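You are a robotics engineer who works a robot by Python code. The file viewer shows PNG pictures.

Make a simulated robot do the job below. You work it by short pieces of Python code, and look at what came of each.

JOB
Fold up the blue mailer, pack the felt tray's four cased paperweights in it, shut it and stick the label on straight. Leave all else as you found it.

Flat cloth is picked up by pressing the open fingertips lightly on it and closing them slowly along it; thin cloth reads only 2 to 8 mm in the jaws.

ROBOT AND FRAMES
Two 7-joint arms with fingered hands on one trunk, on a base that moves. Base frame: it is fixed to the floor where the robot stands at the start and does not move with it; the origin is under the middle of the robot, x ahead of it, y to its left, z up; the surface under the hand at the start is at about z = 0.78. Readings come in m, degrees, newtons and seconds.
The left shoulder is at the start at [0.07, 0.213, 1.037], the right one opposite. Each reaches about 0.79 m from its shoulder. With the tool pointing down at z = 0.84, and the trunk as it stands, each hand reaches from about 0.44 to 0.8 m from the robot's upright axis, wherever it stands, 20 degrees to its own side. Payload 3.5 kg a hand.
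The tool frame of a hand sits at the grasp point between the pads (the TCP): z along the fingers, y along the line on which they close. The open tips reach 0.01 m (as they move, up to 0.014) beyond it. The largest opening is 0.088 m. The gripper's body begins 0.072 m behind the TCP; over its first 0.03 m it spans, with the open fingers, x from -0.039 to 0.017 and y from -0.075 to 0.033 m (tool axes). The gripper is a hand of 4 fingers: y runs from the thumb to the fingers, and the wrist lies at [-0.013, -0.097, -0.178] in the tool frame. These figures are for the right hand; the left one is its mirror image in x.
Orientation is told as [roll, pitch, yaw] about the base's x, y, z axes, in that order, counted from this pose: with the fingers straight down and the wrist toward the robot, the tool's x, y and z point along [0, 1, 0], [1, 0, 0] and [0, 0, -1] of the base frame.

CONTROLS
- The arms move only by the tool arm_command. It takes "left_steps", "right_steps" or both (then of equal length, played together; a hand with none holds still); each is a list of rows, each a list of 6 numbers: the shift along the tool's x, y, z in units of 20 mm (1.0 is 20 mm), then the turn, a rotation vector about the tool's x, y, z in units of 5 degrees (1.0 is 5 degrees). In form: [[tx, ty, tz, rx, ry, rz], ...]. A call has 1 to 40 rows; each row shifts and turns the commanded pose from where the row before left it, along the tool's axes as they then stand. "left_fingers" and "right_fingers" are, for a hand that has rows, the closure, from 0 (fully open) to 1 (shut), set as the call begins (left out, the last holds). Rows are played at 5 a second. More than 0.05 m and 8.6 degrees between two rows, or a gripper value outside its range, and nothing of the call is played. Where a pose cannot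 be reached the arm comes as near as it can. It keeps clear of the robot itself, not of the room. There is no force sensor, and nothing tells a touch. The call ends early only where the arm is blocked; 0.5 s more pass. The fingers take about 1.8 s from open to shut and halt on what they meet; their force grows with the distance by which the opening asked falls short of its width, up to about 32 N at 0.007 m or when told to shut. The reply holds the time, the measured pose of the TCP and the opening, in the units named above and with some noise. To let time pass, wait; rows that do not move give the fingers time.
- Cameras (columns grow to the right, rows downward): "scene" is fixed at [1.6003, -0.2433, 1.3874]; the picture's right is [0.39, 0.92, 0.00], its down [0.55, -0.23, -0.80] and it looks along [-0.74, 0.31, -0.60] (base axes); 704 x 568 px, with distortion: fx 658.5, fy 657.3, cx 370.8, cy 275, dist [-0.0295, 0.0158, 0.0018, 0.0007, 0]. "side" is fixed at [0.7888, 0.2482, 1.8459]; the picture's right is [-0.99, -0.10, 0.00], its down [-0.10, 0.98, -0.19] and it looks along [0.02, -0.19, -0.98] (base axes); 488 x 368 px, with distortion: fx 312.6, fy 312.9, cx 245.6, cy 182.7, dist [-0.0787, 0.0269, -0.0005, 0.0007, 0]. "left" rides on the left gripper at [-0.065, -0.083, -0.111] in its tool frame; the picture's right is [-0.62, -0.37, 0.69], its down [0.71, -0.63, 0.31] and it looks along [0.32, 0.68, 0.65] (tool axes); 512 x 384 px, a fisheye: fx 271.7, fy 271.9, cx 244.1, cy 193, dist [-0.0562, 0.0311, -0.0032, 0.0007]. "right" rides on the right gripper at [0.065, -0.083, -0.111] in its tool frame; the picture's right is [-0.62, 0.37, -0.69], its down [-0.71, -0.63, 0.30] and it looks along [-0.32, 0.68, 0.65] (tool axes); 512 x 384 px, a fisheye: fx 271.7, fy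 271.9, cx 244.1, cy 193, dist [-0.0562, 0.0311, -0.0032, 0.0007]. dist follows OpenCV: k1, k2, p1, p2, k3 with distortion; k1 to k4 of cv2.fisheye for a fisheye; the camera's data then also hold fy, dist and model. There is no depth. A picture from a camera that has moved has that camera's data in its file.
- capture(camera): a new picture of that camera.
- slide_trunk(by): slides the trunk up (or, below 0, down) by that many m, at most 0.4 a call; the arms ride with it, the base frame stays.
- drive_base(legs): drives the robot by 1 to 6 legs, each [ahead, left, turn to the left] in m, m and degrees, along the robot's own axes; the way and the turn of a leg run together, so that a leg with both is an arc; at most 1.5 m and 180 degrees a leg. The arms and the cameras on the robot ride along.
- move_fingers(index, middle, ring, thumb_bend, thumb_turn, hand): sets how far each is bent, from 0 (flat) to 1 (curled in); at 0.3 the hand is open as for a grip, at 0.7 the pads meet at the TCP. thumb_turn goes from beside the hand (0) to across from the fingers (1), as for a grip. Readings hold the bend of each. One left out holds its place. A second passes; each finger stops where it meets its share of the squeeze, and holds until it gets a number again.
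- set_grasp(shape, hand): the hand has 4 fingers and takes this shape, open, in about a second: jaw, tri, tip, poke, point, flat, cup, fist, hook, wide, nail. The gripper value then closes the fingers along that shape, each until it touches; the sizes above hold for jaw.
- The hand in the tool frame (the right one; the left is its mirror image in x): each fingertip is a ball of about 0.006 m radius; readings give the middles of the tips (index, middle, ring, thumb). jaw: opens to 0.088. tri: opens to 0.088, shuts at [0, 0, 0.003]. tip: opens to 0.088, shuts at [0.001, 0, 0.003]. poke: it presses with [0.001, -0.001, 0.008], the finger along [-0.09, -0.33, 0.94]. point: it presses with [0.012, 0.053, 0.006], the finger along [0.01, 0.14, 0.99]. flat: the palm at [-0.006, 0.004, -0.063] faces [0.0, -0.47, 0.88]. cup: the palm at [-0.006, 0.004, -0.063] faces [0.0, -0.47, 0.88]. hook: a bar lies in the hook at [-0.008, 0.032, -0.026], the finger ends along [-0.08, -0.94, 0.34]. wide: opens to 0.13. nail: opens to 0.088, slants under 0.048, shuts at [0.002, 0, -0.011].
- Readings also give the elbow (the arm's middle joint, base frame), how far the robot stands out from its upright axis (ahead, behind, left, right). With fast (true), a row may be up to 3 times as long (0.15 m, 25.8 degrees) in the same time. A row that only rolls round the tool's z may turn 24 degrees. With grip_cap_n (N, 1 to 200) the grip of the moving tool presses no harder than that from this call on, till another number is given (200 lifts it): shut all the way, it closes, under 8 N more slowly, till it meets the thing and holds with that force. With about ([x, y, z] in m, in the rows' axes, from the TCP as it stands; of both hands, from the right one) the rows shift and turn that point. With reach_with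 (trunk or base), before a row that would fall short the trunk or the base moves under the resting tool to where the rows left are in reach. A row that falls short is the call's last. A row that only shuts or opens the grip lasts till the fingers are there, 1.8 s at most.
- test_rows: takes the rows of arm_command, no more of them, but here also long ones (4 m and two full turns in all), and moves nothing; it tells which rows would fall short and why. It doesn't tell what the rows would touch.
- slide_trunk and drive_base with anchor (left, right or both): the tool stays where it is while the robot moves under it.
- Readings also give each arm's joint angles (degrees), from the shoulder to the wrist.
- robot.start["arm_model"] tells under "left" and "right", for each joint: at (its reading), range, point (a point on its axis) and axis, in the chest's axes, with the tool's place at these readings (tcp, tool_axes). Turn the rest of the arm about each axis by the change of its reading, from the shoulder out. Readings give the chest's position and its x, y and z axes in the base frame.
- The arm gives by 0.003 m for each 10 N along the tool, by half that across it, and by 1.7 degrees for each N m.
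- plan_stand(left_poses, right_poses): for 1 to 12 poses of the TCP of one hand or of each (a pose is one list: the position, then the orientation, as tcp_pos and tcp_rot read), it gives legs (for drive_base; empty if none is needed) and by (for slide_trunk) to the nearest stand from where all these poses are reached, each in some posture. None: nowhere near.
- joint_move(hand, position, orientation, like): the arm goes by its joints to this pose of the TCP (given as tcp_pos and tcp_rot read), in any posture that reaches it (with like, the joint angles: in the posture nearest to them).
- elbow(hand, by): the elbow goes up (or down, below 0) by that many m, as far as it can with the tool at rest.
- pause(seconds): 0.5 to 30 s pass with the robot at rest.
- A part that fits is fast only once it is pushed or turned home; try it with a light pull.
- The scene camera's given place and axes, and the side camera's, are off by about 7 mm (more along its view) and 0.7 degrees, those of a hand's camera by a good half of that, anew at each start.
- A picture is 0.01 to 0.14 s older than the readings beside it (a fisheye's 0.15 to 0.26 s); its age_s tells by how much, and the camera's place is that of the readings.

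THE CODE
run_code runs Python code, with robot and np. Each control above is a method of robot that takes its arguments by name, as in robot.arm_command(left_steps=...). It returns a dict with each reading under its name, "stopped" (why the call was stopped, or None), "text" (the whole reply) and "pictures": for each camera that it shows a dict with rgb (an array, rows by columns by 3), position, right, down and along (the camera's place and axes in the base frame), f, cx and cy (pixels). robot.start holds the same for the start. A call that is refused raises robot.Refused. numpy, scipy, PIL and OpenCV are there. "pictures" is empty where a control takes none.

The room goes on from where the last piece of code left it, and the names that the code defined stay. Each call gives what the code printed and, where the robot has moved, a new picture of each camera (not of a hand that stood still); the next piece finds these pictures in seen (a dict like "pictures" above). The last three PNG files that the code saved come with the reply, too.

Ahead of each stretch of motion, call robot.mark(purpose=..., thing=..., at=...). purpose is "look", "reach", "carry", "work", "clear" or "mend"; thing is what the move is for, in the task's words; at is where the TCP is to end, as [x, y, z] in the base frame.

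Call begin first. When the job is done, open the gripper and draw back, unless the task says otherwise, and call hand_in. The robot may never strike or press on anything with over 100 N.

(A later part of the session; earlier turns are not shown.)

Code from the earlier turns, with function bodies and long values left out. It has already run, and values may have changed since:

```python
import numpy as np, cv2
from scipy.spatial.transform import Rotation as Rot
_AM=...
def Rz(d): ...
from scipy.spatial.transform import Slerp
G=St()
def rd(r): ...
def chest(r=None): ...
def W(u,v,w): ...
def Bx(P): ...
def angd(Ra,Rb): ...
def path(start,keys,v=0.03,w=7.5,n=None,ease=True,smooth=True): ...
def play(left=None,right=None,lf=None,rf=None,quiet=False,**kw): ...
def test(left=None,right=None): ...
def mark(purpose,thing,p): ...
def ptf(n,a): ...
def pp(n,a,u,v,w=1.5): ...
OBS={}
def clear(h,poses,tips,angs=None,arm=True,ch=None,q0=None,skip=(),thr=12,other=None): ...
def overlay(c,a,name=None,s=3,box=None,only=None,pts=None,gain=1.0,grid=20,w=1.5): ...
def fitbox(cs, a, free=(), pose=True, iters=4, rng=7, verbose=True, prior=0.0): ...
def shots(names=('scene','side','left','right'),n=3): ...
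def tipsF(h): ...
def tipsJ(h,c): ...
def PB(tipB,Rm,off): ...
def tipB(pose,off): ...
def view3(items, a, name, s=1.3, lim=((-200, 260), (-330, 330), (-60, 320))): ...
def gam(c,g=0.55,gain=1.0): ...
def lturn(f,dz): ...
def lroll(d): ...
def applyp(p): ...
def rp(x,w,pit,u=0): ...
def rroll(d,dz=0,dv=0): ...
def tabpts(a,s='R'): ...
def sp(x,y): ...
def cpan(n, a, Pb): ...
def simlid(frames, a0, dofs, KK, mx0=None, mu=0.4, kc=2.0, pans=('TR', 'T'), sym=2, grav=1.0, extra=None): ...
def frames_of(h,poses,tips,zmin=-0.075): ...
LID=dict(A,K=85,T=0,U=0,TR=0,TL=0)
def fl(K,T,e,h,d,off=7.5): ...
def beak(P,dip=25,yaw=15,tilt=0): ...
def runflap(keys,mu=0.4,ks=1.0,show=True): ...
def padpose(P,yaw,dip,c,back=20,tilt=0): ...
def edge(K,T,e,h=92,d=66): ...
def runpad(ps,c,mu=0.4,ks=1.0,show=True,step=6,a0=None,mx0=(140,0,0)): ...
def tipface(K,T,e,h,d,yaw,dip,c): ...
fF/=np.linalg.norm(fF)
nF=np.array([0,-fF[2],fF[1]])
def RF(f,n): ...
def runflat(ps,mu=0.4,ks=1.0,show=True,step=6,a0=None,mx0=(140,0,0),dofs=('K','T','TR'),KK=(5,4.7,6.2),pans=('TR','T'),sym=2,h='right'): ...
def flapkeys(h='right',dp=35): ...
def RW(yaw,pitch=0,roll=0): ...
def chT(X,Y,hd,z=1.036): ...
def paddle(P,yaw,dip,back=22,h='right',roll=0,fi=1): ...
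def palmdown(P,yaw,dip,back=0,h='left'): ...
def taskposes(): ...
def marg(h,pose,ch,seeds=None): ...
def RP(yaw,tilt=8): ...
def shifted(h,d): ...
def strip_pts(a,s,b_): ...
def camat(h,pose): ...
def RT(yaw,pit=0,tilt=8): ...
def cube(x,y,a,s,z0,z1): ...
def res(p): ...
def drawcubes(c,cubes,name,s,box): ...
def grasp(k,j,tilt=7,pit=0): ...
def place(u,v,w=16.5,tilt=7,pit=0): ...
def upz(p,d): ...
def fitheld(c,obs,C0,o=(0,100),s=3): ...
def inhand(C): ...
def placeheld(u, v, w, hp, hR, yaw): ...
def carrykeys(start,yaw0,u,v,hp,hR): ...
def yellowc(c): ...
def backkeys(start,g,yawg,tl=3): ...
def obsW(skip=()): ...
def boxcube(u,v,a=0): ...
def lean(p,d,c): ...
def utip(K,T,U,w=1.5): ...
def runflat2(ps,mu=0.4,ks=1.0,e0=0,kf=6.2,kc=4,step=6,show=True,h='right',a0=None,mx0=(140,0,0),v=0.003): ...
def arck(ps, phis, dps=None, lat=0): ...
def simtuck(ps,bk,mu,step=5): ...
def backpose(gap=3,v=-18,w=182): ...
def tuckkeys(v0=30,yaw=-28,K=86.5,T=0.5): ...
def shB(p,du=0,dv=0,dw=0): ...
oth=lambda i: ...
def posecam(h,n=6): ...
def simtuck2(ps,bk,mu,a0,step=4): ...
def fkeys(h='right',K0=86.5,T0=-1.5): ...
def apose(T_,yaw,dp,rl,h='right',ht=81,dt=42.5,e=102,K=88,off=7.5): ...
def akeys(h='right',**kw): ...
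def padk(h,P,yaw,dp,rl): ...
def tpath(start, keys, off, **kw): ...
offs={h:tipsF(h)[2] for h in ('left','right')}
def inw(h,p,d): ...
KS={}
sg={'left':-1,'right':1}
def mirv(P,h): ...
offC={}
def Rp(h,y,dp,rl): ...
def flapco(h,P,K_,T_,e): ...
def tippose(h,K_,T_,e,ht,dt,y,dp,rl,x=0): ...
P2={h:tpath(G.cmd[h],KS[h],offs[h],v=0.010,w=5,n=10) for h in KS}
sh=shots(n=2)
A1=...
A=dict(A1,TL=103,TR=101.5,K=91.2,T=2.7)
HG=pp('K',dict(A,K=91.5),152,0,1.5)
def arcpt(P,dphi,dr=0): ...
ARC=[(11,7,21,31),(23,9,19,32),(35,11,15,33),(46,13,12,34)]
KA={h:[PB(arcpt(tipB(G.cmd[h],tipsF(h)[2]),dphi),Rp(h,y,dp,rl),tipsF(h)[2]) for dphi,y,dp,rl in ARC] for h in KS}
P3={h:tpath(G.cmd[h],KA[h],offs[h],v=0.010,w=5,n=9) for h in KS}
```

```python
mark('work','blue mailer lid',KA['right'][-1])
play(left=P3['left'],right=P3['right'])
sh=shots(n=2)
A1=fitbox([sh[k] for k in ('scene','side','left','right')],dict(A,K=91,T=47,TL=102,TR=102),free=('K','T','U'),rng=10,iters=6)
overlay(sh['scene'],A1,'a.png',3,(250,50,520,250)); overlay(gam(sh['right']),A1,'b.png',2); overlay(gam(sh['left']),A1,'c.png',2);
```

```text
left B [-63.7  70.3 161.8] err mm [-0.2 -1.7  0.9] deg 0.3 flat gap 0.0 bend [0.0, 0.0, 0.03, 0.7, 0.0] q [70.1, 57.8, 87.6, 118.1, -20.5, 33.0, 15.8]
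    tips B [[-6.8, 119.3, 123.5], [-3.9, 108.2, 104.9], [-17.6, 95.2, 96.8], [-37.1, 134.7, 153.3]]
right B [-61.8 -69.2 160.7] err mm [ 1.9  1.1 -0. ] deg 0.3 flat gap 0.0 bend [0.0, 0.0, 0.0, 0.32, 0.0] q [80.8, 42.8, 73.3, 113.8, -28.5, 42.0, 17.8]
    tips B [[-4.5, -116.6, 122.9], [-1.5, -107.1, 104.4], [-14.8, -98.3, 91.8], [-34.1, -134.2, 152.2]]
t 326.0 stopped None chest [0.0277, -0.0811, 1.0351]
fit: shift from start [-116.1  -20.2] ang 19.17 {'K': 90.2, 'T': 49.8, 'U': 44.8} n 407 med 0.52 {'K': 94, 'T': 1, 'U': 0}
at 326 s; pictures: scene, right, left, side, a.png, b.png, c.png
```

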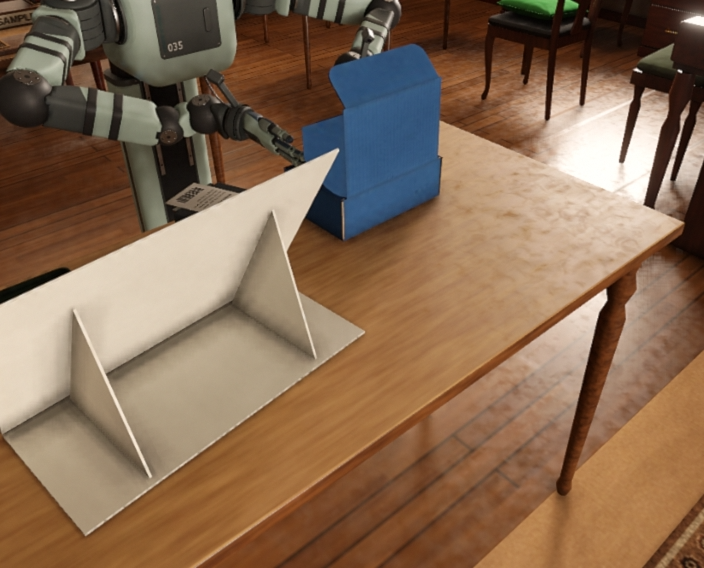

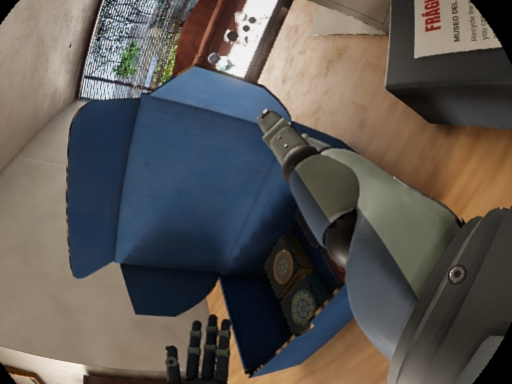

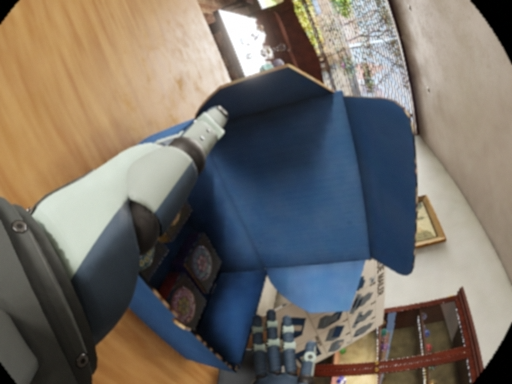

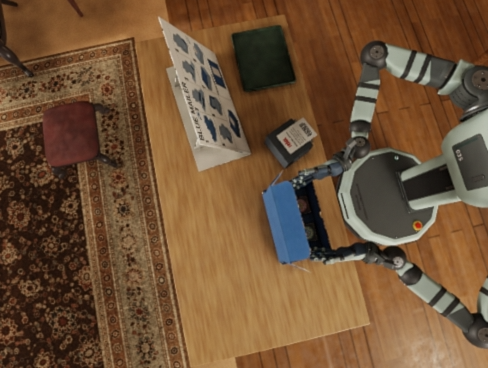

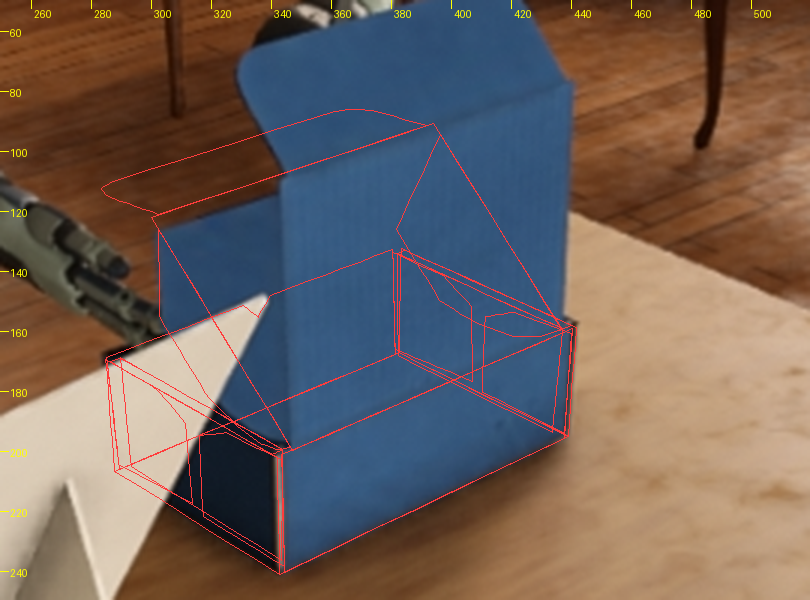

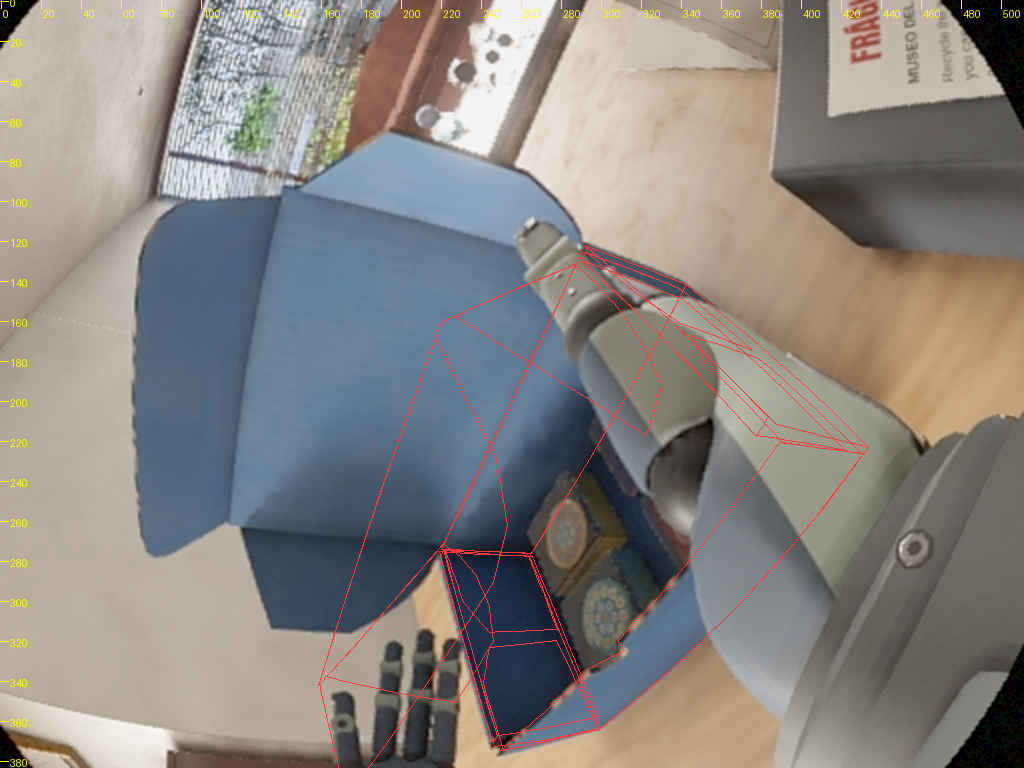

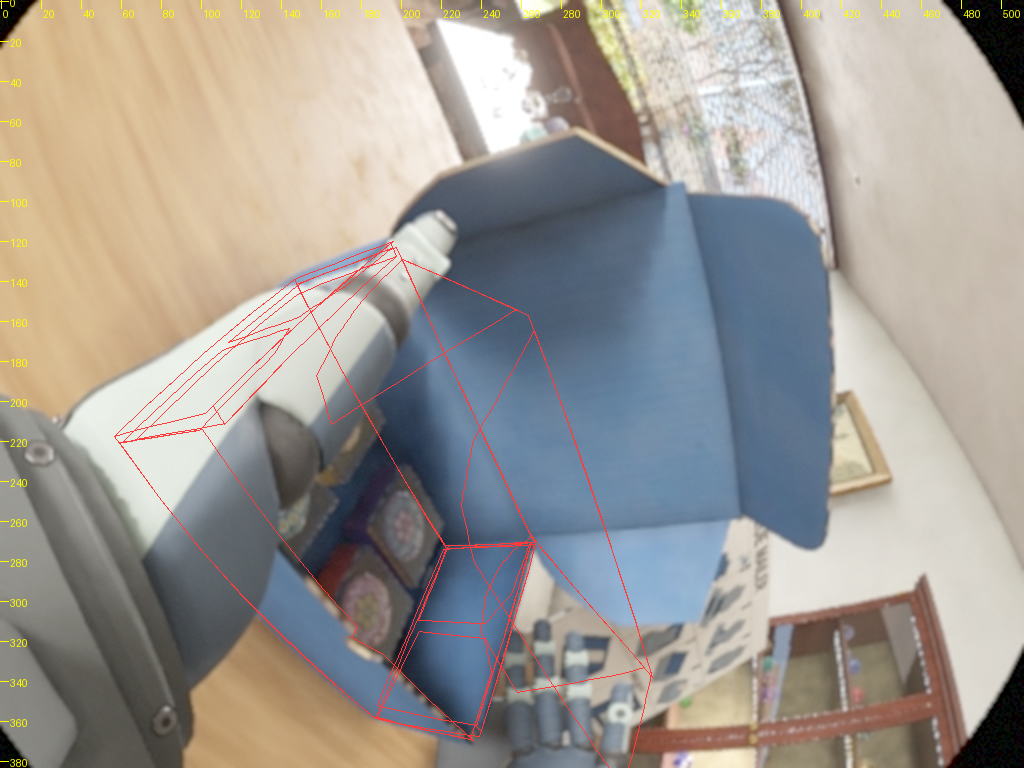

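```python
sh=shots(n=3)
A2=fitbox([sh[k] for k in ('scene','side','left','right')],dict(A,K=88,T=3,TL=52,TR=52,U=43),free=('K','T','U','TL','TR','F'),rng=10,iters=7)
overlay(sh['scene'],A2,'a.png',3,(250,20,520,250)); overlay(gam(sh['right']),A2,'b.png',2); overlay(gam(sh['left']),A2,'c.png',2);
```

```text
fit: shift from start [-116.   -20.5] ang 19.11 {'K': 90.8, 'T': 0.9, 'U': 43.6, 'TL': 54.3, 'TR': 50.6, 'F': 85.8} n 702 med 0.52 {'K': 91, 'T': 48, 'U': 117, 'TL': 56, 'TR': 59, 'F': 76}
at 326 s; pictures: a.png, b.png, c.png
```

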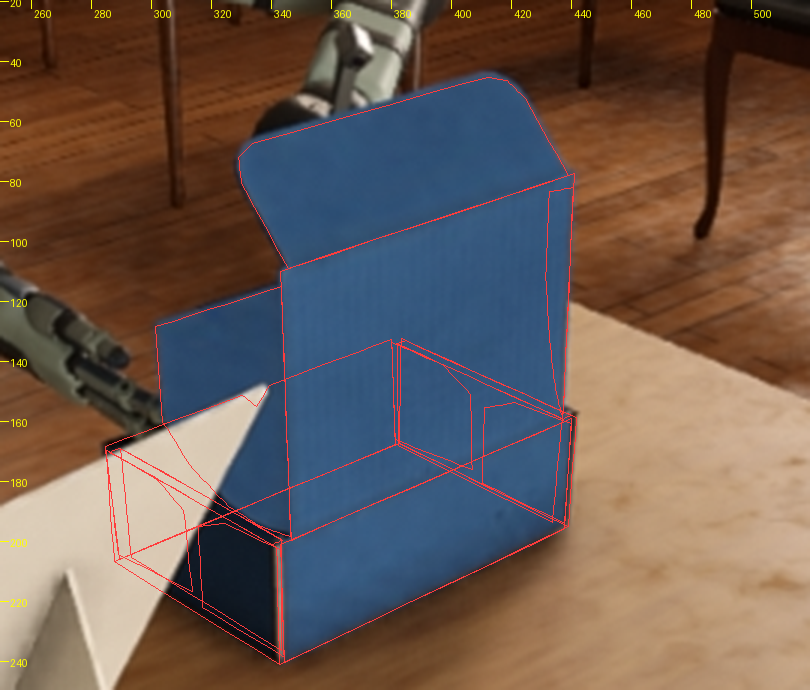

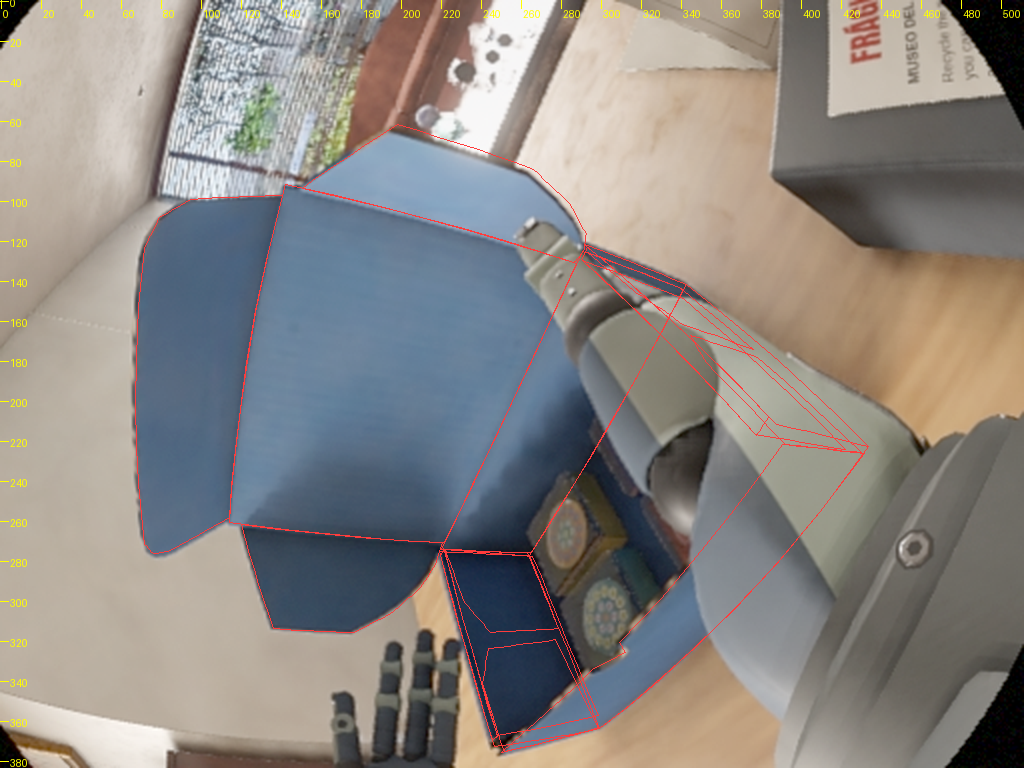

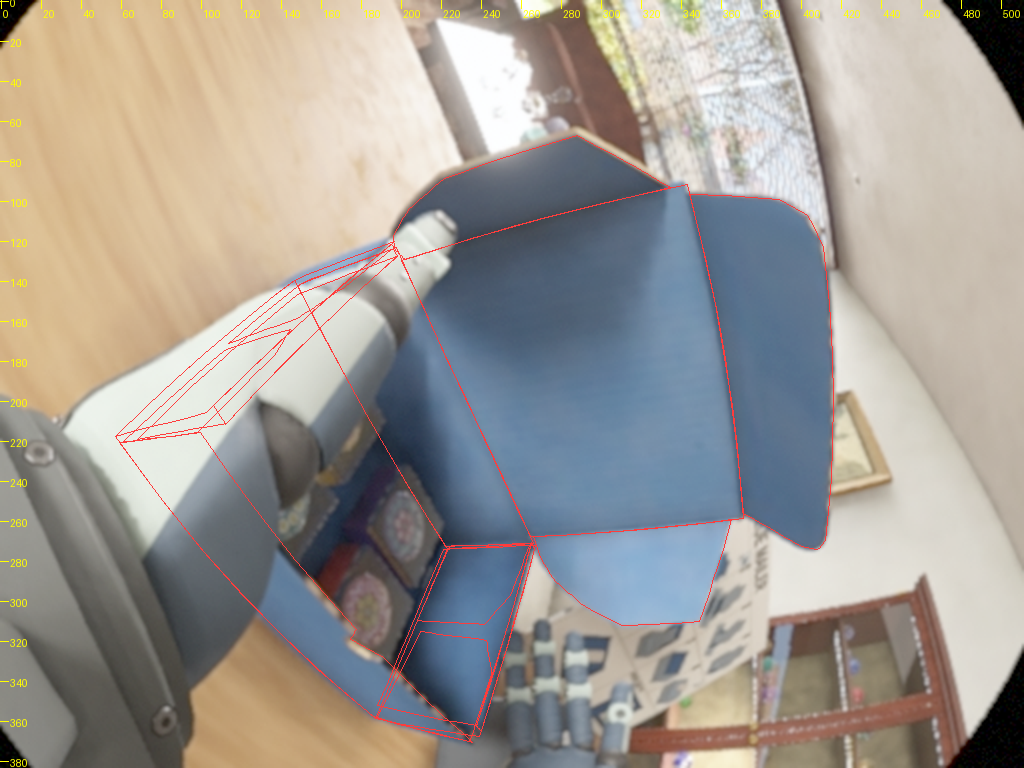

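```python
A=A2
def pinchflap(h,K_,T_,e,hp_=110,dp_=38,delta=60,de=0,thumb='in',back=0,lat=0):
    # hand fixed to the dust flap; z runs in the flap's plane toward the lid hinge
    Rm,t=ptf('TR',dict(LID,K=K_,T=T_,TR=e)); P=Rm@np.array([152+hp_,-107-dp_,1.5])+t
    R2,_=ptf('TR',dict(LID,K=K_,T=T_,TR=e+de))
    hax,dax,nout=R2@[1,0,0],R2@[0,-1,0],R2@[0,0,-1]
    z=-np.sin(np.radians(delta))*hax-np.cos(np.radians(delta))*dax; y=nout if thumb=='in' else -nout
    m=np.array([1,sg[h],1]); z=z*m; y=y*m; P=P*m; x=np.cross(y,z)
    P=P-z*back+y*lat
    return PB(P,Rz(G.A)@np.c_[x,y,z],np.array([0,0,0.003]))
ch=chest()
for h in ('right','left'):
  for th in ('in','out'):
    for delta in (45,60):
      for de in (0,-15):
        ps=[pinchflap(h,91,1,52,delta=delta,thumb=th),pinchflap(h,91,3,100,delta=delta,de=de,thumb=th),pinchflap(h,91,27,100,delta=delta,de=de,thumb=th),pinchflap(h,91,50,100,delta=delta,de=de,thumb=th)]
        ms=[marg(h,p,ch) for p in ps]; print(h,th,delta,de,[round(m[0]) for m in ms],np.round(ms[-1][1]))
print(_AM['right']['rng'])
```

```text
right in 45 0 [28, 3, -18, -29] [ 83.   9.  66.  83. -21. 111.  16.]
right in 45 -15 [28, 7, 5, 3] [  30.  -18.  135.   73.  -81.    5. -104.]
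right in 60 0 [24, 5, -23, -19] [ 74.  11.  90.  86.  -0. 112.  12.]
right in 60 -15 [24, 5, -4, -18] [  27.  -16.  140.   87.  -75.   16. -123.]
right out 45 0 [17, 42, 38, 29] [ 51.  39. 103. 106. -31.  21. 143.]
right out 45 -15 [17, 41, 38, 25] [ 57.  45. 102. 106. -14.  14. 147.]
right out 60 0 [-27, 38, 42, 24] [ 120.    4.    5.  107.  -60.   51. -142.]
right out 60 -15 [-27, 36, 39, 26] [ 124.    6.    3.  105.  -56.   36. -146.]
left in 45 0 [31, -10, -14, -7] [  28.  -14.  144.   83.  -80.    8. -102.]
left in 45 -15 [31, 12, 8, 3] [  28.   -4.  135.   87.  -81.   13. -106.]
left in 60 0 [28, -23, 4, -18] [ 74.  26.  90.  98.  -0. 110.  12.]
left in 60 -15 [28, 5, 10, 4] [ 81.  27.  78. 102.   2. 111.  11.]
left out 45 0 [12, 39, 36, 21] [ 52.  52. 101. 109. -31.  15. 151.]
left out 45 -15 [12, 39, 34, 20] [ 59.  58. 100. 108. -16.   5. 152.]
left out 60 0 [-24, 41, 39, 18] [ 120.   20.    3.  109.  -66.   39. -153.]
left out 60 -15 [-24, 44, 35, 19] [ 125.   17.   -4.  106.  -63.   27. -153.]
[[ -66.  170.]
 [ -23.  147.]
 [-147.  147.]
 [   2.  144.]
 [ -84.   84.]
 [-115.  115.]
 [-172.  172.]]
at 326 s; pictures: none, as the robot has not moved
```

```python
c_,R_,hs=OBS['disp']; print(np.round(Bx(np.array([c_+R_@(hs*[i,j,1]) for i,j in [(1,1),(1,-1),(-1,-1),(-1,1)]])),0))
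ST=[(1,52),(3,75),(3,99),(15,99),(27,99),(39,99),(52,99),(52,90)]
for h in ('right','left'):
  for delta in (45,52):
    ps=[pinchflap(h,91,T_,e,102,45,delta=delta,thumb='out',de=(10 if e==52 else 0)) for T_,e in ST]
    m0=marg(h,ps[0],ch); print(h,delta,round(m0[0]),np.round(m0[1]))
    n='T'+h[0].upper()
    clear(h,ps,tipsJ(h,0.97),lambda i:dict(A,K=91,T=ST[i][0],TL=ST[i][1],TR=ST[i][1]),q0=m0[1],thr=25,skip=[(n,k) for k in ('idxT','midT','ringT','thT','idx','mid','ring','th')])
aE=dict(A,K=91,T=52,TL=99,TR=99)
view3([('right',pinchflap('right',91,52,99,102,45,50,thumb='out'),tipsJ('right',1)),('left',pinchflap('left',91,1,52,102,45,50,thumb='out'),tipsJ('left',0.6))],aE,'a.png',s=1.1,lim=((-280,200),(-330,330),(-20,400)));
```

```text
[[  28. -298.   75.]
 [ -75. -341.   75.]
 [-124. -225.   75.]
 [ -21. -182.   75.]]
right 45 40 [ 111.   17.   30.   42.  -39.  -55. -107.]
 unreachable right 6 17.7 9.3 [ 115.   -7.    1.  100.  -61.   68. -144.]
 unreachable right 7 20.0 10.7 [ 118.   -8.   -3.  101.  -61.   60. -145.]
right clear: table/cam -13@6, F/idx 0@7, table/brk 4@6, SR/thb 6@6, F/thb 6@6, PR/thb 7@6, FR/thb 8@6, IR/thb 8@6, SR/th 8@6, PR/th 8@6, IR/th 10@6, FR/th 12@6, F/th 12@6, TR/thb 12@0, disp/cam 13@7, F/palm 14@6, PR/idxT 16@7, IR/idxT 16@7, PR/idx 16@7, IR/idx 16@7, F/mid 17@7, IR/thT 17@6, PR/thT 17@6, SR/thT 18@7, SR/idxT 20@7, FR/idxT 20@7, FR/idx 20@7, FR/palm 20@7, FR/thT 21@7, SR/idx 21@7, T/ringT 22@3
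   q end [ 118.   -8.   -3.  101.  -61.   60. -145.] min margin [ 33.  15. 117.  39.  23.  47.  27.]
right 52 30 [ 107.   14.   37.   32.  -31.  -67. -107.]
right clear: table/cam 1@6, F/idx 6@7, SR/thb 12@6, F/thb 12@6, PR/thb 12@6, SR/th 13@6, PR/th 13@6, TR/thb 13@0, IR/thb 14@6, FR/thb 14@6, IR/th 15@6, PR/idxT 16@7, IR/idxT 16@7, F/th 16@6, PR/idx 16@7, IR/idx 16@7, FR/th 17@6, IR/thT 17@6, PR/thT 17@6, SR/thT 18@7, U/palm 18@5, table/brk 19@6, disp/cam 19@7, T/ringT 20@3, SR/idxT 20@7, F/palm 20@7, FR/idxT 20@7, U/ring 20@3, FR/thT 21@7, FR/idx 21@7, SR/idx 21@7, T/ring 23@4, F/mid 23@7
   q end [ 111.    9.    5.  100.  -73.   44. -167.] min margin [ 32.  25. 110.  30.   7.  48.   3.]
left 45 36 [ 109.   25.   32.   38.  -42.  -63. -108.]
 unreachable left 6 24.0 11.3 [ 115.   10.   -2.  102.  -71.   51. -154.]
 unreachable left 7 24.5 11.5 [ 117.   11.   -6.  100.  -71.   40. -154.]
left clear: table/cam -13@6, F/idx 0@7, table/brk 4@6, SL/thb 6@6, F/thb 6@6, PL/thb 7@6, FL/thb 8@6, IL/thb 8@6, SL/th 8@6, PL/th 8@6, IL/th 10@6, FL/th 12@6, F/th 12@6, TL/thb 12@0, F/palm 14@6, IL/idxT 16@7, PL/idxT 16@7, PL/idx 16@7, IL/idx 16@7, F/mid 17@7, IL/thT 17@6, PL/thT 17@6, SL/thT 18@7, SL/idxT 20@7, FL/idxT 20@7, FL/idx 20@7, FL/palm 20@7, FL/thT 21@7, SL/idx 21@7, T/ringT 22@3
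   q end [ 117.   11.   -6.  100.  -71.   40. -154.] min margin [ 31.  29. 115.  36.  13.  52.  18.]
left 52 29 [ 107.   22.   39.   31.  -31.  -74. -111.]
 unreachable left 6 20.1 11.2 [ 121.    7.   -2.  107.  -59.   52. -141.]
 unreachable left 7 22.1 12.3 [ 124.    6.   -7.  105.  -59.   43. -141.]
left clear: table/cam 1@6, F/idx 6@7, SL/thb 12@6, F/thb 12@6, PL/thb 12@6, SL/th 13@6, PL/th 13@6, TL/thb 13@0, IL/thb 14@6, FL/thb 14@6, IL/th 15@6, PL/idxT 16@7, IL/idxT 16@7, F/th 16@6, PL/idx 16@7, IL/idx 16@7, FL/th 17@6, IL/thT 17@6, PL/thT 17@6, SL/thT 18@7, U/palm 18@3, table/brk 19@6, T/ringT 20@3, SL/idxT 20@7, F/palm 20@7, FL/idxT 20@7, U/ring 20@2, FL/thT 21@7, FL/idx 21@7, SL/idx 21@7, T/ring 23@3, F/mid 23@7
   q end [ 124.    6.   -7.  105.  -59.   43. -141.] min margin [ 30.  29. 108.  28.  25.  41.  31.]
at 326 s; pictures: a.png
```

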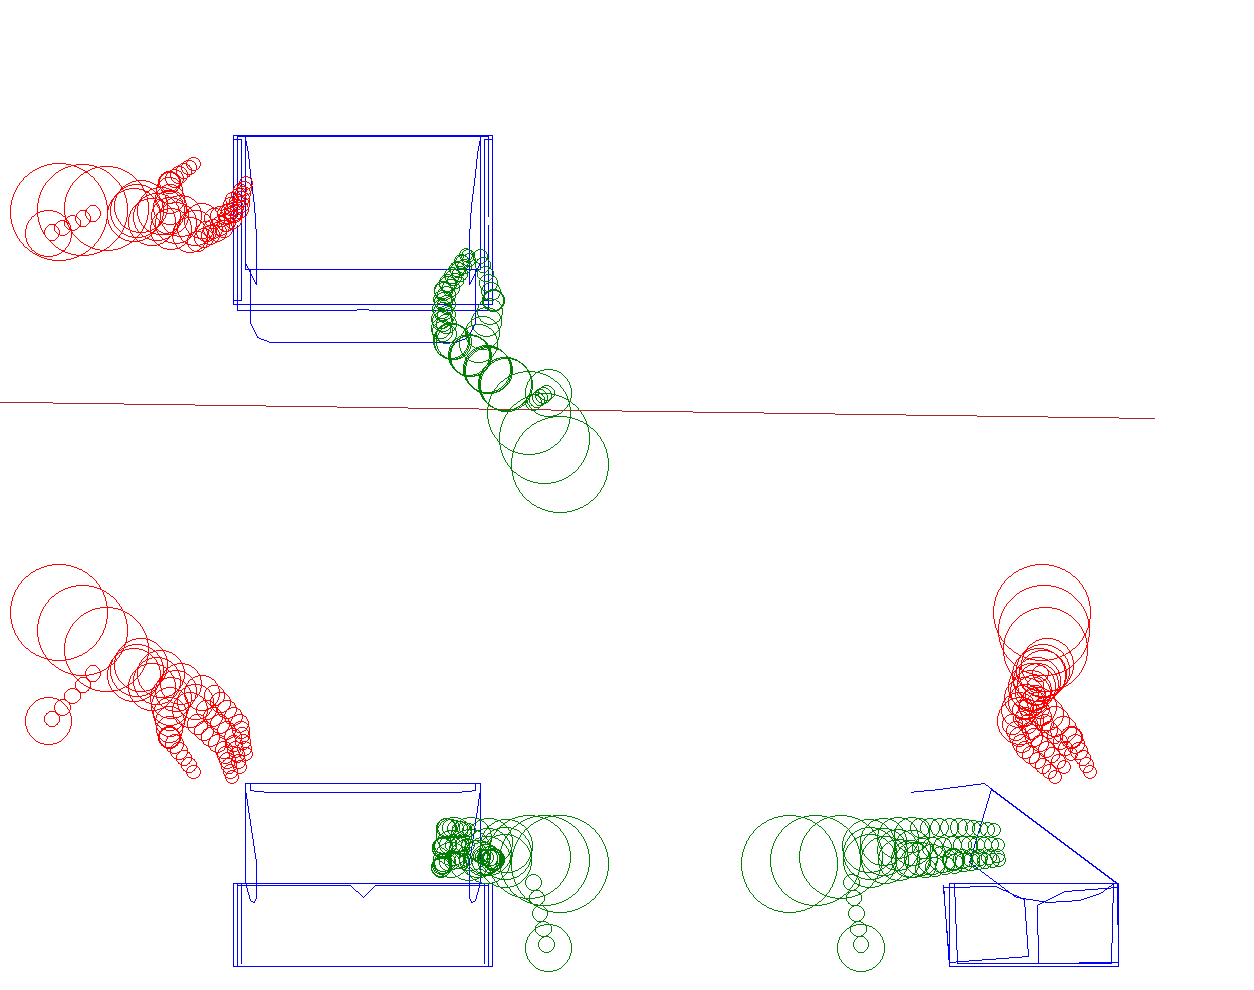

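```python
def lidpt(K_,T_,hh,a_,d_): return pp('T',dict(LID,K=K_,T=T_),152+hh,-107-a_,1.5+d_)
def hookpose(h,K_,T_,tips,ht=103,dt=43,e=100,dh=12,da=-18,delta=30,shift=(0,0,0)):
    # thumb tip on the flap; the line thumb->middle tip gets the lid-frame direction given by dh, da
    RT_,_=ptf('T',dict(LID,K=K_,T=T_)); hax,aax,dax=RT_@[1,0,0],RT_@[0,-1,0],RT_@[0,0,1]
    Pt=fl(K_,T_,e,ht,dt,7.5)+hax*shift[0]+aax*shift[1]+dax*shift[2]
    ln=(tips[0]+tips[1])/2-tips[3]; L=np.linalg.norm(ln)*1000
    y=hax*dh+aax*da-dax*np.sqrt(L*L-dh*dh-da*da); y/=L
    z=-aax*np.cos(np.radians(delta))-hax*np.sin(np.radians(delta)); z-=y*(z@y); z/=np.linalg.norm(z)
    m=np.array([1,sg[h],1]); y,z=y*m,z*m; Rb=np.c_[np.cross(y,z),y,z]
    l=ln/np.linalg.norm(ln); zt=np.array([0,0,1.])-l*l[2]; zt/=np.linalg.norm(zt); Rt=np.c_[np.cross(l,zt),l,zt]
    return PB(Pt*m,Rz(G.A)@Rb@Rt.T,tips[3])
def lidco(h,P,K_,T_):
    Rm_,t_=ptf('T',dict(LID,K=K_,T=T_)); q=(mirv(P,h)-t_)@Rm_; return np.round([q[0]-152,-q[1]-107,q[2]-1.5],1)
c=0.5
for h in ('right','left'):
  tp=tipsJ(h,c)
  for delta in (15,30,45):
    ps=[hookpose(h,91,1,tp,e=52,delta=delta,shift=(0,8,-4))]+[hookpose(h,91,T_,tp,delta=delta) for T_ in (4,20,40,55)]
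    ms=[marg(h,p,ch) for p in ps]; print(h,delta,[round(m[0]) for m in ms],np.round(ms[0][1]),np.round(ms[-1][1]))
  print([lidco(h,tipB(ps[1],t),91,4).tolist() for t in tp])
```

```text
right 15 [-39, 20, 43, 46, 40] [ 86.  22.  78.  30. -17. -60. -14.] [ 72.  30.  81.  52. -44. -49. -62.]
right 30 [-5, 41, 57, 52, 42] [ 91.  12.  74.  11.   0. -64. -30.] [ 80.  39.  68.  73. -42. -25. -76.]
right 45 [31, 48, 59, 56, 42] [101.  19.  61.  33.   2. -48. -33.] [ 86.  42.  61.  87. -42.  -5. -90.]
[[119.6, -22.3, -5.2], [110.4, -13.8, -11.4], [103.5, -2.8, -17.3], [103.0, -0.1, 43.6]]
left 15 [-42, 9, 39, 44, 39] [ 84.  24.  82.  17. -20. -73. -11.] [ 68.  37.  88.  48. -45. -59. -58.]
left 30 [-11, 39, 60, 50, 40] [ 92.  24.  74.  20.  -0. -65. -32.] [ 78.  47.  70.  71. -44. -33. -73.]
left 45 [25, 52, 65, 57, 41] [100.  25.  61.  27.   0. -57. -35.] [ 85.  51.  61.  86. -43. -14. -87.]
[[119.6, -22.3, -5.2], [110.4, -13.8, -11.4], [103.5, -2.8, -17.3], [103.0, -0.1, 43.6]]
at 326 s; pictures: none, as the robot has not moved
```

```python
CH=0.5; HKW=dict(dh=4,da=-23,delta=46)
def hk(h,T_,e=100,dt=42,ht=104,K_=91,shift=(0,0,0),**kw): return hookpose(h,K_,T_,tipsJ(h,CH),ht=ht,dt=dt,e=e,shift=shift,**{**HKW,**kw})
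print([lidco('right',tipB(hk('right',4),t),91,4).tolist() for t in tipsJ('right',CH)])
SQ=[(1,52),(3,62),(4,75),(4,88),(4,100)]; AR=[(15,100),(30,100),(45,100),(57,100)]
for h in ('right','left'):
    tp=tipsJ(h,CH); n='T'+h[0].upper()
    ps=[hk(h,1,52,shift=(0,45,35)),hk(h,1,52,shift=(0,36,2)),hk(h,1,52,shift=(0,7,-3))]
    ms=[marg(h,p,ch) for p in ps]; print(h,[round(m[0]) for m in ms],np.round(ms[1][1]))
    clear(h,ps,tp,A,q0=ms[0][1],thr=15)
    S_=SQ+AR
    clear(h,[hk(h,T_,e) for T_,e in S_],tp,lambda i:dict(A,K=91,T=S_[i][0],TL=S_[i][1],TR=S_[i][1]),q0=ms[2][1],thr=20)
aE=dict(A,K=91,T=57,TL=100,TR=100)
view3([(h,hk(h,57),tipsJ(h,CH)) for h in ('left','right')]+[('right',hk('right',4),tipsJ('right',CH))],aE,'a.png',s=1.1,lim=((-280,200),(-350,350),(-20,400)));
```

```text
[[112.7, -27.3, -5.7], [103.3, -18.6, -11.4], [96.5, -7.5, -17.4], [104.0, 0.1, 42.7]]
right [37, -9, -11] [100.  14.  54.  19.   0. -63. -27.]
 unreachable right 1 7.0 2.0 [ 99.  13.  54.  17.   0. -65. -27.]
 unreachable right 2 8.1 2.3 [ 99.  11.  54.  17.   0. -62. -25.]
right clear: TR/thT 6@2, TR/th 10@2
   q end [ 99.  11.  54.  17.   0. -62. -25.] min margin [ 64.  34.  90.  15.  75.  50. 137.]
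 unreachable right 0 6.9 2.0 [100.  11.  54.  20.  -0. -60. -25.]
right clear: T/idxT -2@7, TR/thT -0@2, T/idx 0@6, T/midT 4@6, TR/th 4@0, TR/idx 6@2, TR/idxT 6@2, T/mid 7@7, U/idx 8@7, TR/midT 8@2, TR/mid 9@3, T/ringT 10@7, TR/ringT 11@3, PR/thT 12@8, IR/thT 12@8, T/ring 12@7, TR/ring 13@6, SR/thT 14@8, PR/th 15@8, IR/th 15@8, FR/thT 15@8, SR/th 15@8, FR/th 18@8, T/palm 18@7
   q end [100.  38.  44.  90. -42.   3. -81.] min margin [58. 34. 93. 17. 42. 54. 91.]
left [29, -14, -15] [100.  22.  54.  18.  -0. -68. -31.]
 unreachable left 1 24.0 1.9 [104.  27.  57.  31.  11. -62. -40.]
 unreachable left 2 12.3 3.5 [102.  22.  53.  27.  -0. -61. -29.]
left clear: TL/thT 9@2, TL/th 13@2
   q end [102.  22.  53.  27.  -0. -61. -29.] min margin [ 66.  45.  90.  25.  73.  49. 132.]
 unreachable left 0 9.6 2.8 [102.  21.  53.  25.  -0. -62. -29.]
left clear: T/idxT -2@7, TL/thT -0@1, T/idx 0@7, T/midT 4@7, TL/th 4@0, TL/idx 6@2, TL/idxT 6@2, T/mid 7@7, U/idx 8@7, TL/midT 8@2, TL/mid 9@3, T/ringT 10@7, TL/ringT 11@3, PL/thT 12@8, IL/thT 12@8, T/ring 12@6, TL/ring 13@6, SL/thT 14@8, PL/th 15@8, IL/th 15@8, FL/thT 15@8, SL/th 15@8, FL/th 18@8, T/palm 18@4
   q end [100.  49.  45.  89. -41.  -8. -82.] min margin [58. 38. 92.  9. 43. 45. 90.]
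at 326 s; pictures: a.png
```

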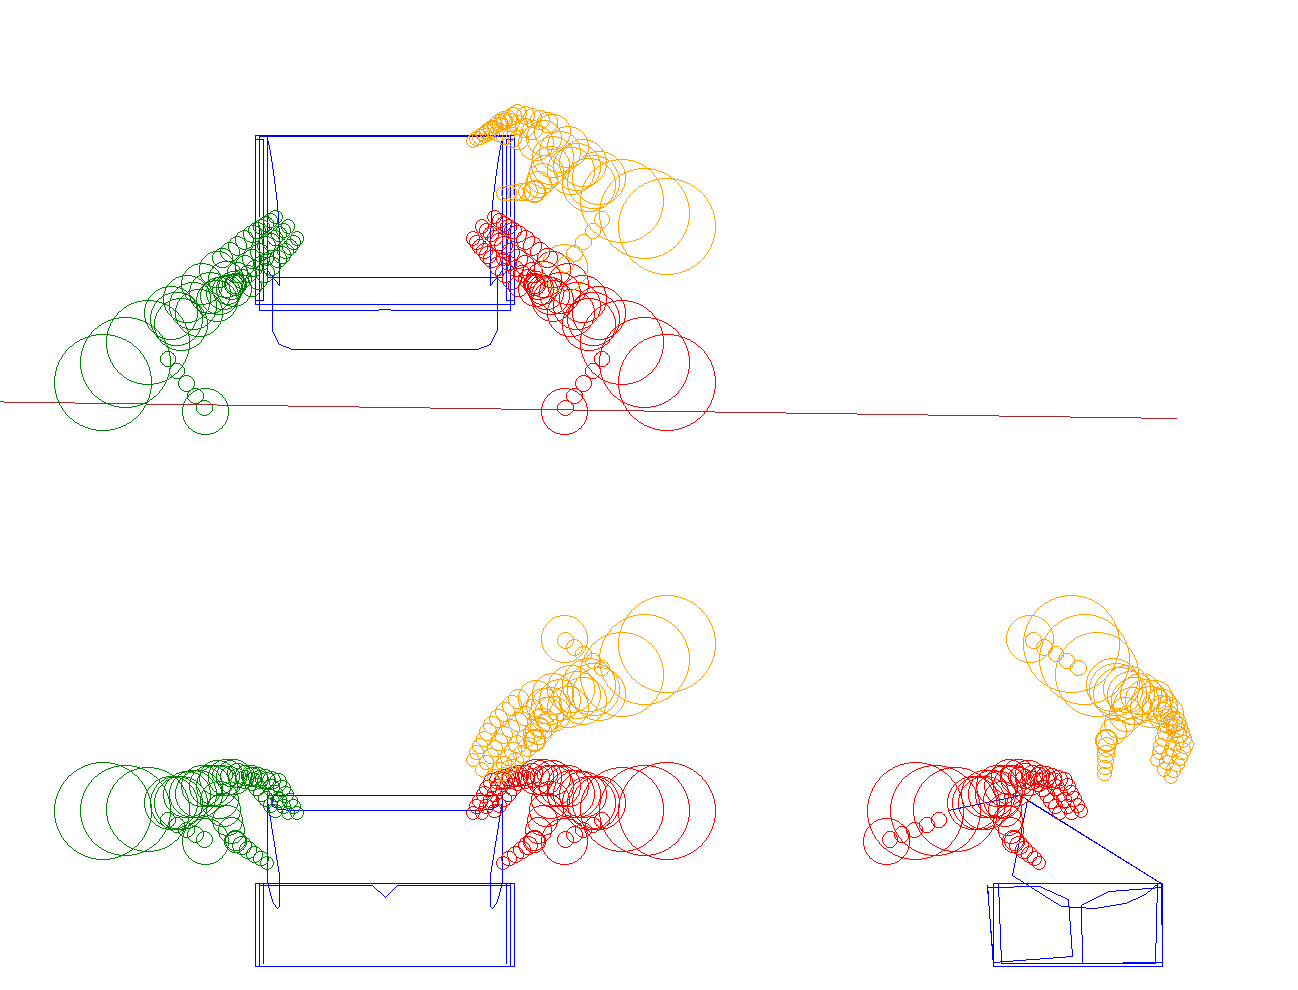

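```python
HKW=dict(dh=10,da=-19,delta=46)
def seqs(h):
    ap=[hk(h,1,52,shift=(0,42,40),da=14,delta=40),hk(h,1,52,shift=(0,28,6),da=8,delta=44),hk(h,1,52,shift=(0,7,-4),da=4)]
    sq=[hk(h,T_,e,da=da) for T_,e,da in [(1.5,54,3),(4,64,-3),(6,76,-10),(7,88,-16),(8,100,-19)]]
    ar=[hk(h,T_,100) for T_ in (20,33,46,57)]
    return ap,sq,ar
SA=[(1.5,54),(4,64),(6,76),(7,88),(8,100),(20,100),(33,100),(46,100),(57,100)]
for h in ('right','left'):
    tp=tipsJ(h,CH); ap,sq,ar=seqs(h)
    ms=[marg(h,p,ch) for p in ap+sq+ar]; print(h,[round(m[0]) for m in ms],[round(m[1][3]) for m in ms])
    clear(h,ap,tp,A,q0=ms[0][1],thr=15)
    clear(h,sq+ar,tp,lambda i:dict(A,K=91,T=SA[i][0],TL=SA[i][1],TR=SA[i][1]),q0=ms[2][1],thr=14)
for p,(T_,e) in zip(sq,SA): print([lidco(h,tipB(p,t),91,T_).tolist() for t in tp])
print([np.round(Bx(p[0])).tolist() for p in ap], np.round(Bx(G.cmd['left'][0])), angd(ap[0][1],G.cmd['left'][1]))
```

```text
right [56, 60, 54, 55, 55, 54, 52, 50, 58, 58, 54, 42] [88, 72, 65, 67, 67, 64, 61, 59, 75, 86, 90, 89]
right clear: TR/thT 6@2, TR/th 9@2
   q end [108.  31.  64.  65.  13. -11. -24.] min margin [ 60.  54.  82.  56.  71. 104. 148.]
right clear: label/wrist -3@8, T/idxT -1@7, TR/thT -0@0, T/idx 0@6, TR/th 3@0, TR/idx 4@3, T/midT 5@4, U/idx 5@6, TR/idxT 6@2, T/mid 7@6, TR/midT 7@3, TR/mid 8@3, label/arm 8@8, disp/wrist 9@8, T/ringT 11@7, TR/ringT 11@7, PR/thT 12@8, IR/thT 12@8, T/ring 12@6, TR/ring 12@6, PR/th 14@8, IR/th 14@8
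   q end [ 90.  40.  55.  88. -45.  -1. -89.] min margin [62. 50. 84. 54. 39. 86. 83.]
left [59, 60, 61, 61, 62, 61, 58, 57, 64, 59, 53, 42] [85, 70, 64, 66, 66, 63, 60, 59, 75, 85, 89, 88]
left clear: TL/thT 9@2, TL/th 12@2
   q end [108.  40.  63.  64.  12. -18. -28.] min margin [ 59.  63.  84.  59.  72.  97. 144.]
left clear: T/idxT -1@6, TL/thT -0@0, T/idx 0@6, TL/th 3@0, TL/idx 4@3, T/midT 5@6, U/idx 5@6, TL/idxT 6@2, T/mid 7@6, TL/midT 7@3, TL/mid 8@3, T/ringT 11@6, TL/ringT 11@6, PL/thT 12@8, IL/thT 12@8, T/ring 12@6, TL/ring 12@6, PL/th 14@8, IL/th 14@8
   q end [ 89.  51.  56.  87. -45. -11. -88.] min margin [61. 58. 86. 55. 39. 79. 84.]
[[118.9, 28.9, -24.6], [109.1, 38.6, -26.9], [101.6, 50.8, -28.0], [104.0, 30.8, 29.6]]
[[118.9, 17.4, -19.2], [109.1, 26.9, -22.5], [101.7, 38.9, -25.0], [104.0, 25.2, 34.5]]
[[118.8, 2.8, -13.3], [109.2, 12.0, -17.8], [102.1, 23.8, -21.7], [104.0, 17.4, 38.9]]
[[118.7, -11.5, -8.6], [109.3, -2.6, -14.1], [102.4, 8.8, -19.3], [104.0, 9.0, 41.7]]
[[118.6, -23.2, -6.4], [109.4, -14.6, -12.4], [102.7, -3.4, -18.3], [104.0, 0.1, 42.7]]
[[30.0, 189.0, 186.0], [64.0, 172.0, 188.0], [75.0, 149.0, 188.0]] [-64.  72. 161.] 74.1338492494422
at 326 s; pictures: none, as the robot has not moved
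```

```python
def seqs(h):
    ap=[hk(h,1,52,shift=(0,40,42),da=14,delta=40),hk(h,1,52,shift=(0,28,6),da=8,delta=44),hk(h,1,52,shift=(0,7,-4),da=4)]
    sq=[hk(h,T_,e,da=da,shift=(0,-x,0)) for T_,e,da,x in [(1.2,54,3,0),(1.5,64,-3,0.5),(1.5,76,-9,1),(2,88,-14,1.5),(5,100,-19,2)]]
    ar=[hk(h,T_,100,delta=dl,dh=dh,shift=(0,-2,0)) for T_,dl,dh in [(18,47,9),(32,49,6),(45,52,3),(57,55,0)]]
    return ap,sq,ar
SA=[(1.2,54),(1.5,64),(1.5,76),(2,88),(5,100),(18,100),(32,100),(45,100),(57,100)]
MID={};PA={};PB2={}
for h in ('right','left'):
    tp=tipsJ(h,CH); ap,sq,ar=seqs(h); cur=G.cmd[h]
    Q=clear(h,sq+ar,tp,lambda i:dict(A,K=91,T=SA[i][0],TL=SA[i][1],TR=SA[i][1]),q0=marg(h,sq[0],ch)[1],thr=25 if h=='right' else 5,skip=('PR','IR','SR','FR','T','TR','U'))
    Rm=Slerp([0,1],Rot.from_matrix(np.array([cur[1],ap[0][1]])))(0.55).as_matrix()
    MID[h]=(W(*mirv((-38,-165,188),h)),Rm)
    PA[h]=path(cur,[shB(cur,-3,-14*sg[h],12),MID[h]],v=0.028,w=7.5)
    Q=clear(h,PA[h],tipsF(h),A,thr=15)
    for t in (0.33,0.66,1): clear(h,[MID[h]],tipsF(h)*(1-t)+tipsJ(h,0)*t,A,arm=False,thr=20)
    PB2[h]=path(MID[h],ap,v=0.026,w=7.5)
    clear(h,PB2[h],lambda i:tipsJ(h,min(CH,0.11*(i+1))),A,q0=Q[-1],thr=15)
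print(len(PA['left']),len(PA['right']),len(PB2['left']),len(PB2['right']))
test(left=PA['left']+PB2['left']+seqs('left')[1]+seqs('left')[2],right=PA['right']+PB2['right']+seqs('right')[1]+seqs('right')[2])
```

```text
right clear: free
   q end [ 97.  40.  52.  98. -34.  16. -87.] min margin [62. 47. 84. 46. 50. 82. 85.]
right clear: free
   q end [103.  58.  67. 109.   0.  19.   4.] min margin [ 67.  70.  74.  27.  60.  74. 152.]
right clear: free
right clear: free
right clear: free
right clear: TR/thT 6@7, TR/th 9@7
   q end [109.  31.  62.  65.  11. -12. -23.] min margin [ 59.  54.  81.  38.  73.  99. 149.]
left clear: TL/thT -2@8, TL/th 2@8, TL/idx 4@3
   q end [ 98.  52.  52.  98. -33.   6. -88.] min margin [61. 56. 86. 46. 51. 75. 84.]
left clear: TL/midT 13@1
   q end [ 95.  70.  79. 107.   5.   9.  -2.] min margin [ 75.  77.  60.  25.  67.  84. 154.]
left clear: free
left clear: free
left clear: free
left clear: TL/thT 9@7, TL/th 12@7
   q end [105.  41.  70.  63.  17. -18. -33.] min margin [ 65.  64.  69.  41.  67.  97. 139.]
7 7 8 8
every row is in reach
left fingertips at the last pose, as now bent (base frame): [[0.601, 0.224, 0.978], [0.615, 0.239, 0.981], [0.616, 0.258, 0.971], [0.558, 0.214, 0.962]]
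right fingertips at the last pose, as now bent (base frame): [[0.647, 0.095, 0.976], [0.667, 0.092, 0.98], [0.679, 0.076, 0.976], [0.607, 0.078, 0.962]]
at 326 s; pictures: scene, side
```

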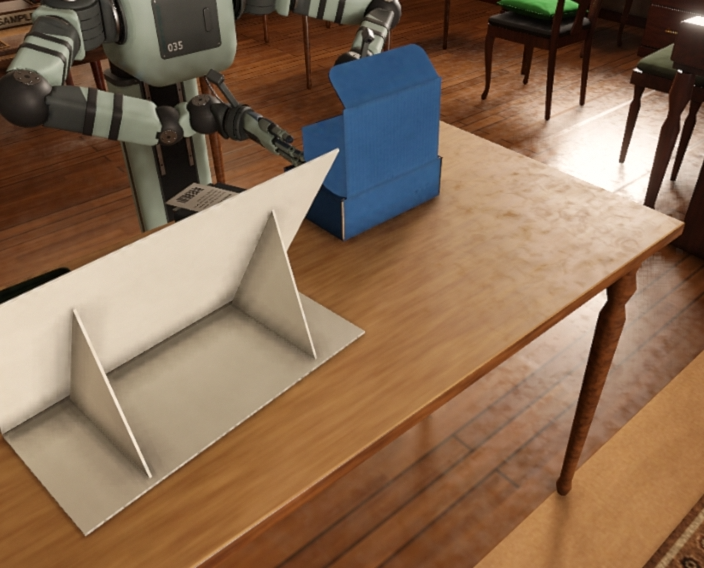

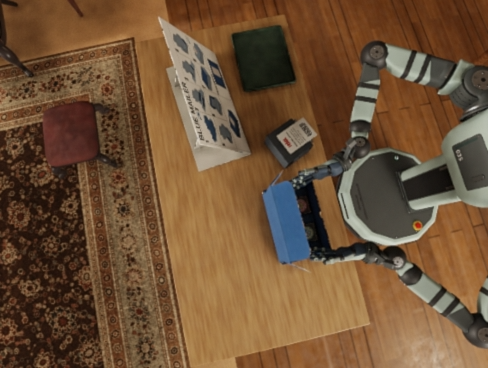

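```python
mark('mend','blue mailer dust flaps',seqs('right')[0][-1])
play(left=PA['left'],right=PA['right'],quiet=True)
rd(robot.set_grasp(shape='jaw',hand='left')); rd(robot.set_grasp(shape='jaw',hand='right'))
play(left=PB2['left'],right=PB2['right'],lf=CH,rf=CH)
print(G.last['left_fingertips'],G.last['right_fingertips'],tipsJ('right',CH))
sh=shots(n=2)
A1=fitbox([sh[k] for k in ('scene','side','left','right')],A,free=('K','T','U','TL','TR'),rng=6,iters=5)
overlay(sh['scene'],A1,'a.png',3,(250,10,520,250)); overlay(gam(sh['right']),A1,'b.png',2); overlay(gam(sh['left']),A1,'c.png',2);
```

```text
left B [ 73.9 146.  188.2] err mm [-0.8 -2.7  0.3] deg 0.2 jaw gap 0.0441 bend [0.5, 0.5, 0.5, 0.5, 1.0] q [101.4, 42.1, 79.7, 64.3, 23.4, -14.8, -38.8]
    tips B [[100.9, 141.9, 196.5], [103.5, 151.9, 186.5], [104.8, 164.1, 179.5], [46.4, 142.7, 179.9]]
right B [  75.7 -147.   187. ] err mm [ 0.9  1.7 -0.9] deg 0.4 jaw gap 0.0443 bend [0.49, 0.5, 0.5, 0.5, 1.0] q [107.9, 31.7, 64.0, 65.6, 12.7, -11.2, -24.1]
    tips B [[102.6, -142.6, 196.0], [103.8, -152.9, 185.0], [105.9, -164.5, 178.8], [49.2, -143.4, 178.6]]
t 331.9 stopped None chest [0.0273, -0.0804, 1.0363]
[[-0.0051, 0.0279, 0.003], [0.0092, 0.0286, 0.0035], [0.023, 0.0288, 0.0001], [-0.0003, -0.0288, 0.0021]] [[0.0057, 0.028, 0.0025], [-0.0093, 0.0271, 0.0032], [-0.0222, 0.0282, -0.0002], [0.0003, -0.0279, 0.0027]] [[ 0.005   0.0275  0.0025]
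 [-0.009   0.028   0.003 ]
 [-0.023   0.028   0.    ]
 [ 0.     -0.0285  0.002 ]]
fit: shift from start [-116.   -19.9] ang 19.66 {'K': 90.7, 'T': 2.4, 'U': 38.1, 'TL': 46.3, 'TR': 52.9} n 508 med 0.49 {'K': 93, 'T': 31, 'U': 56, 'TL': 18, 'TR': 28}
at 332 s; pictures: scene, right, left, side, a.png, b.png, c.png
```

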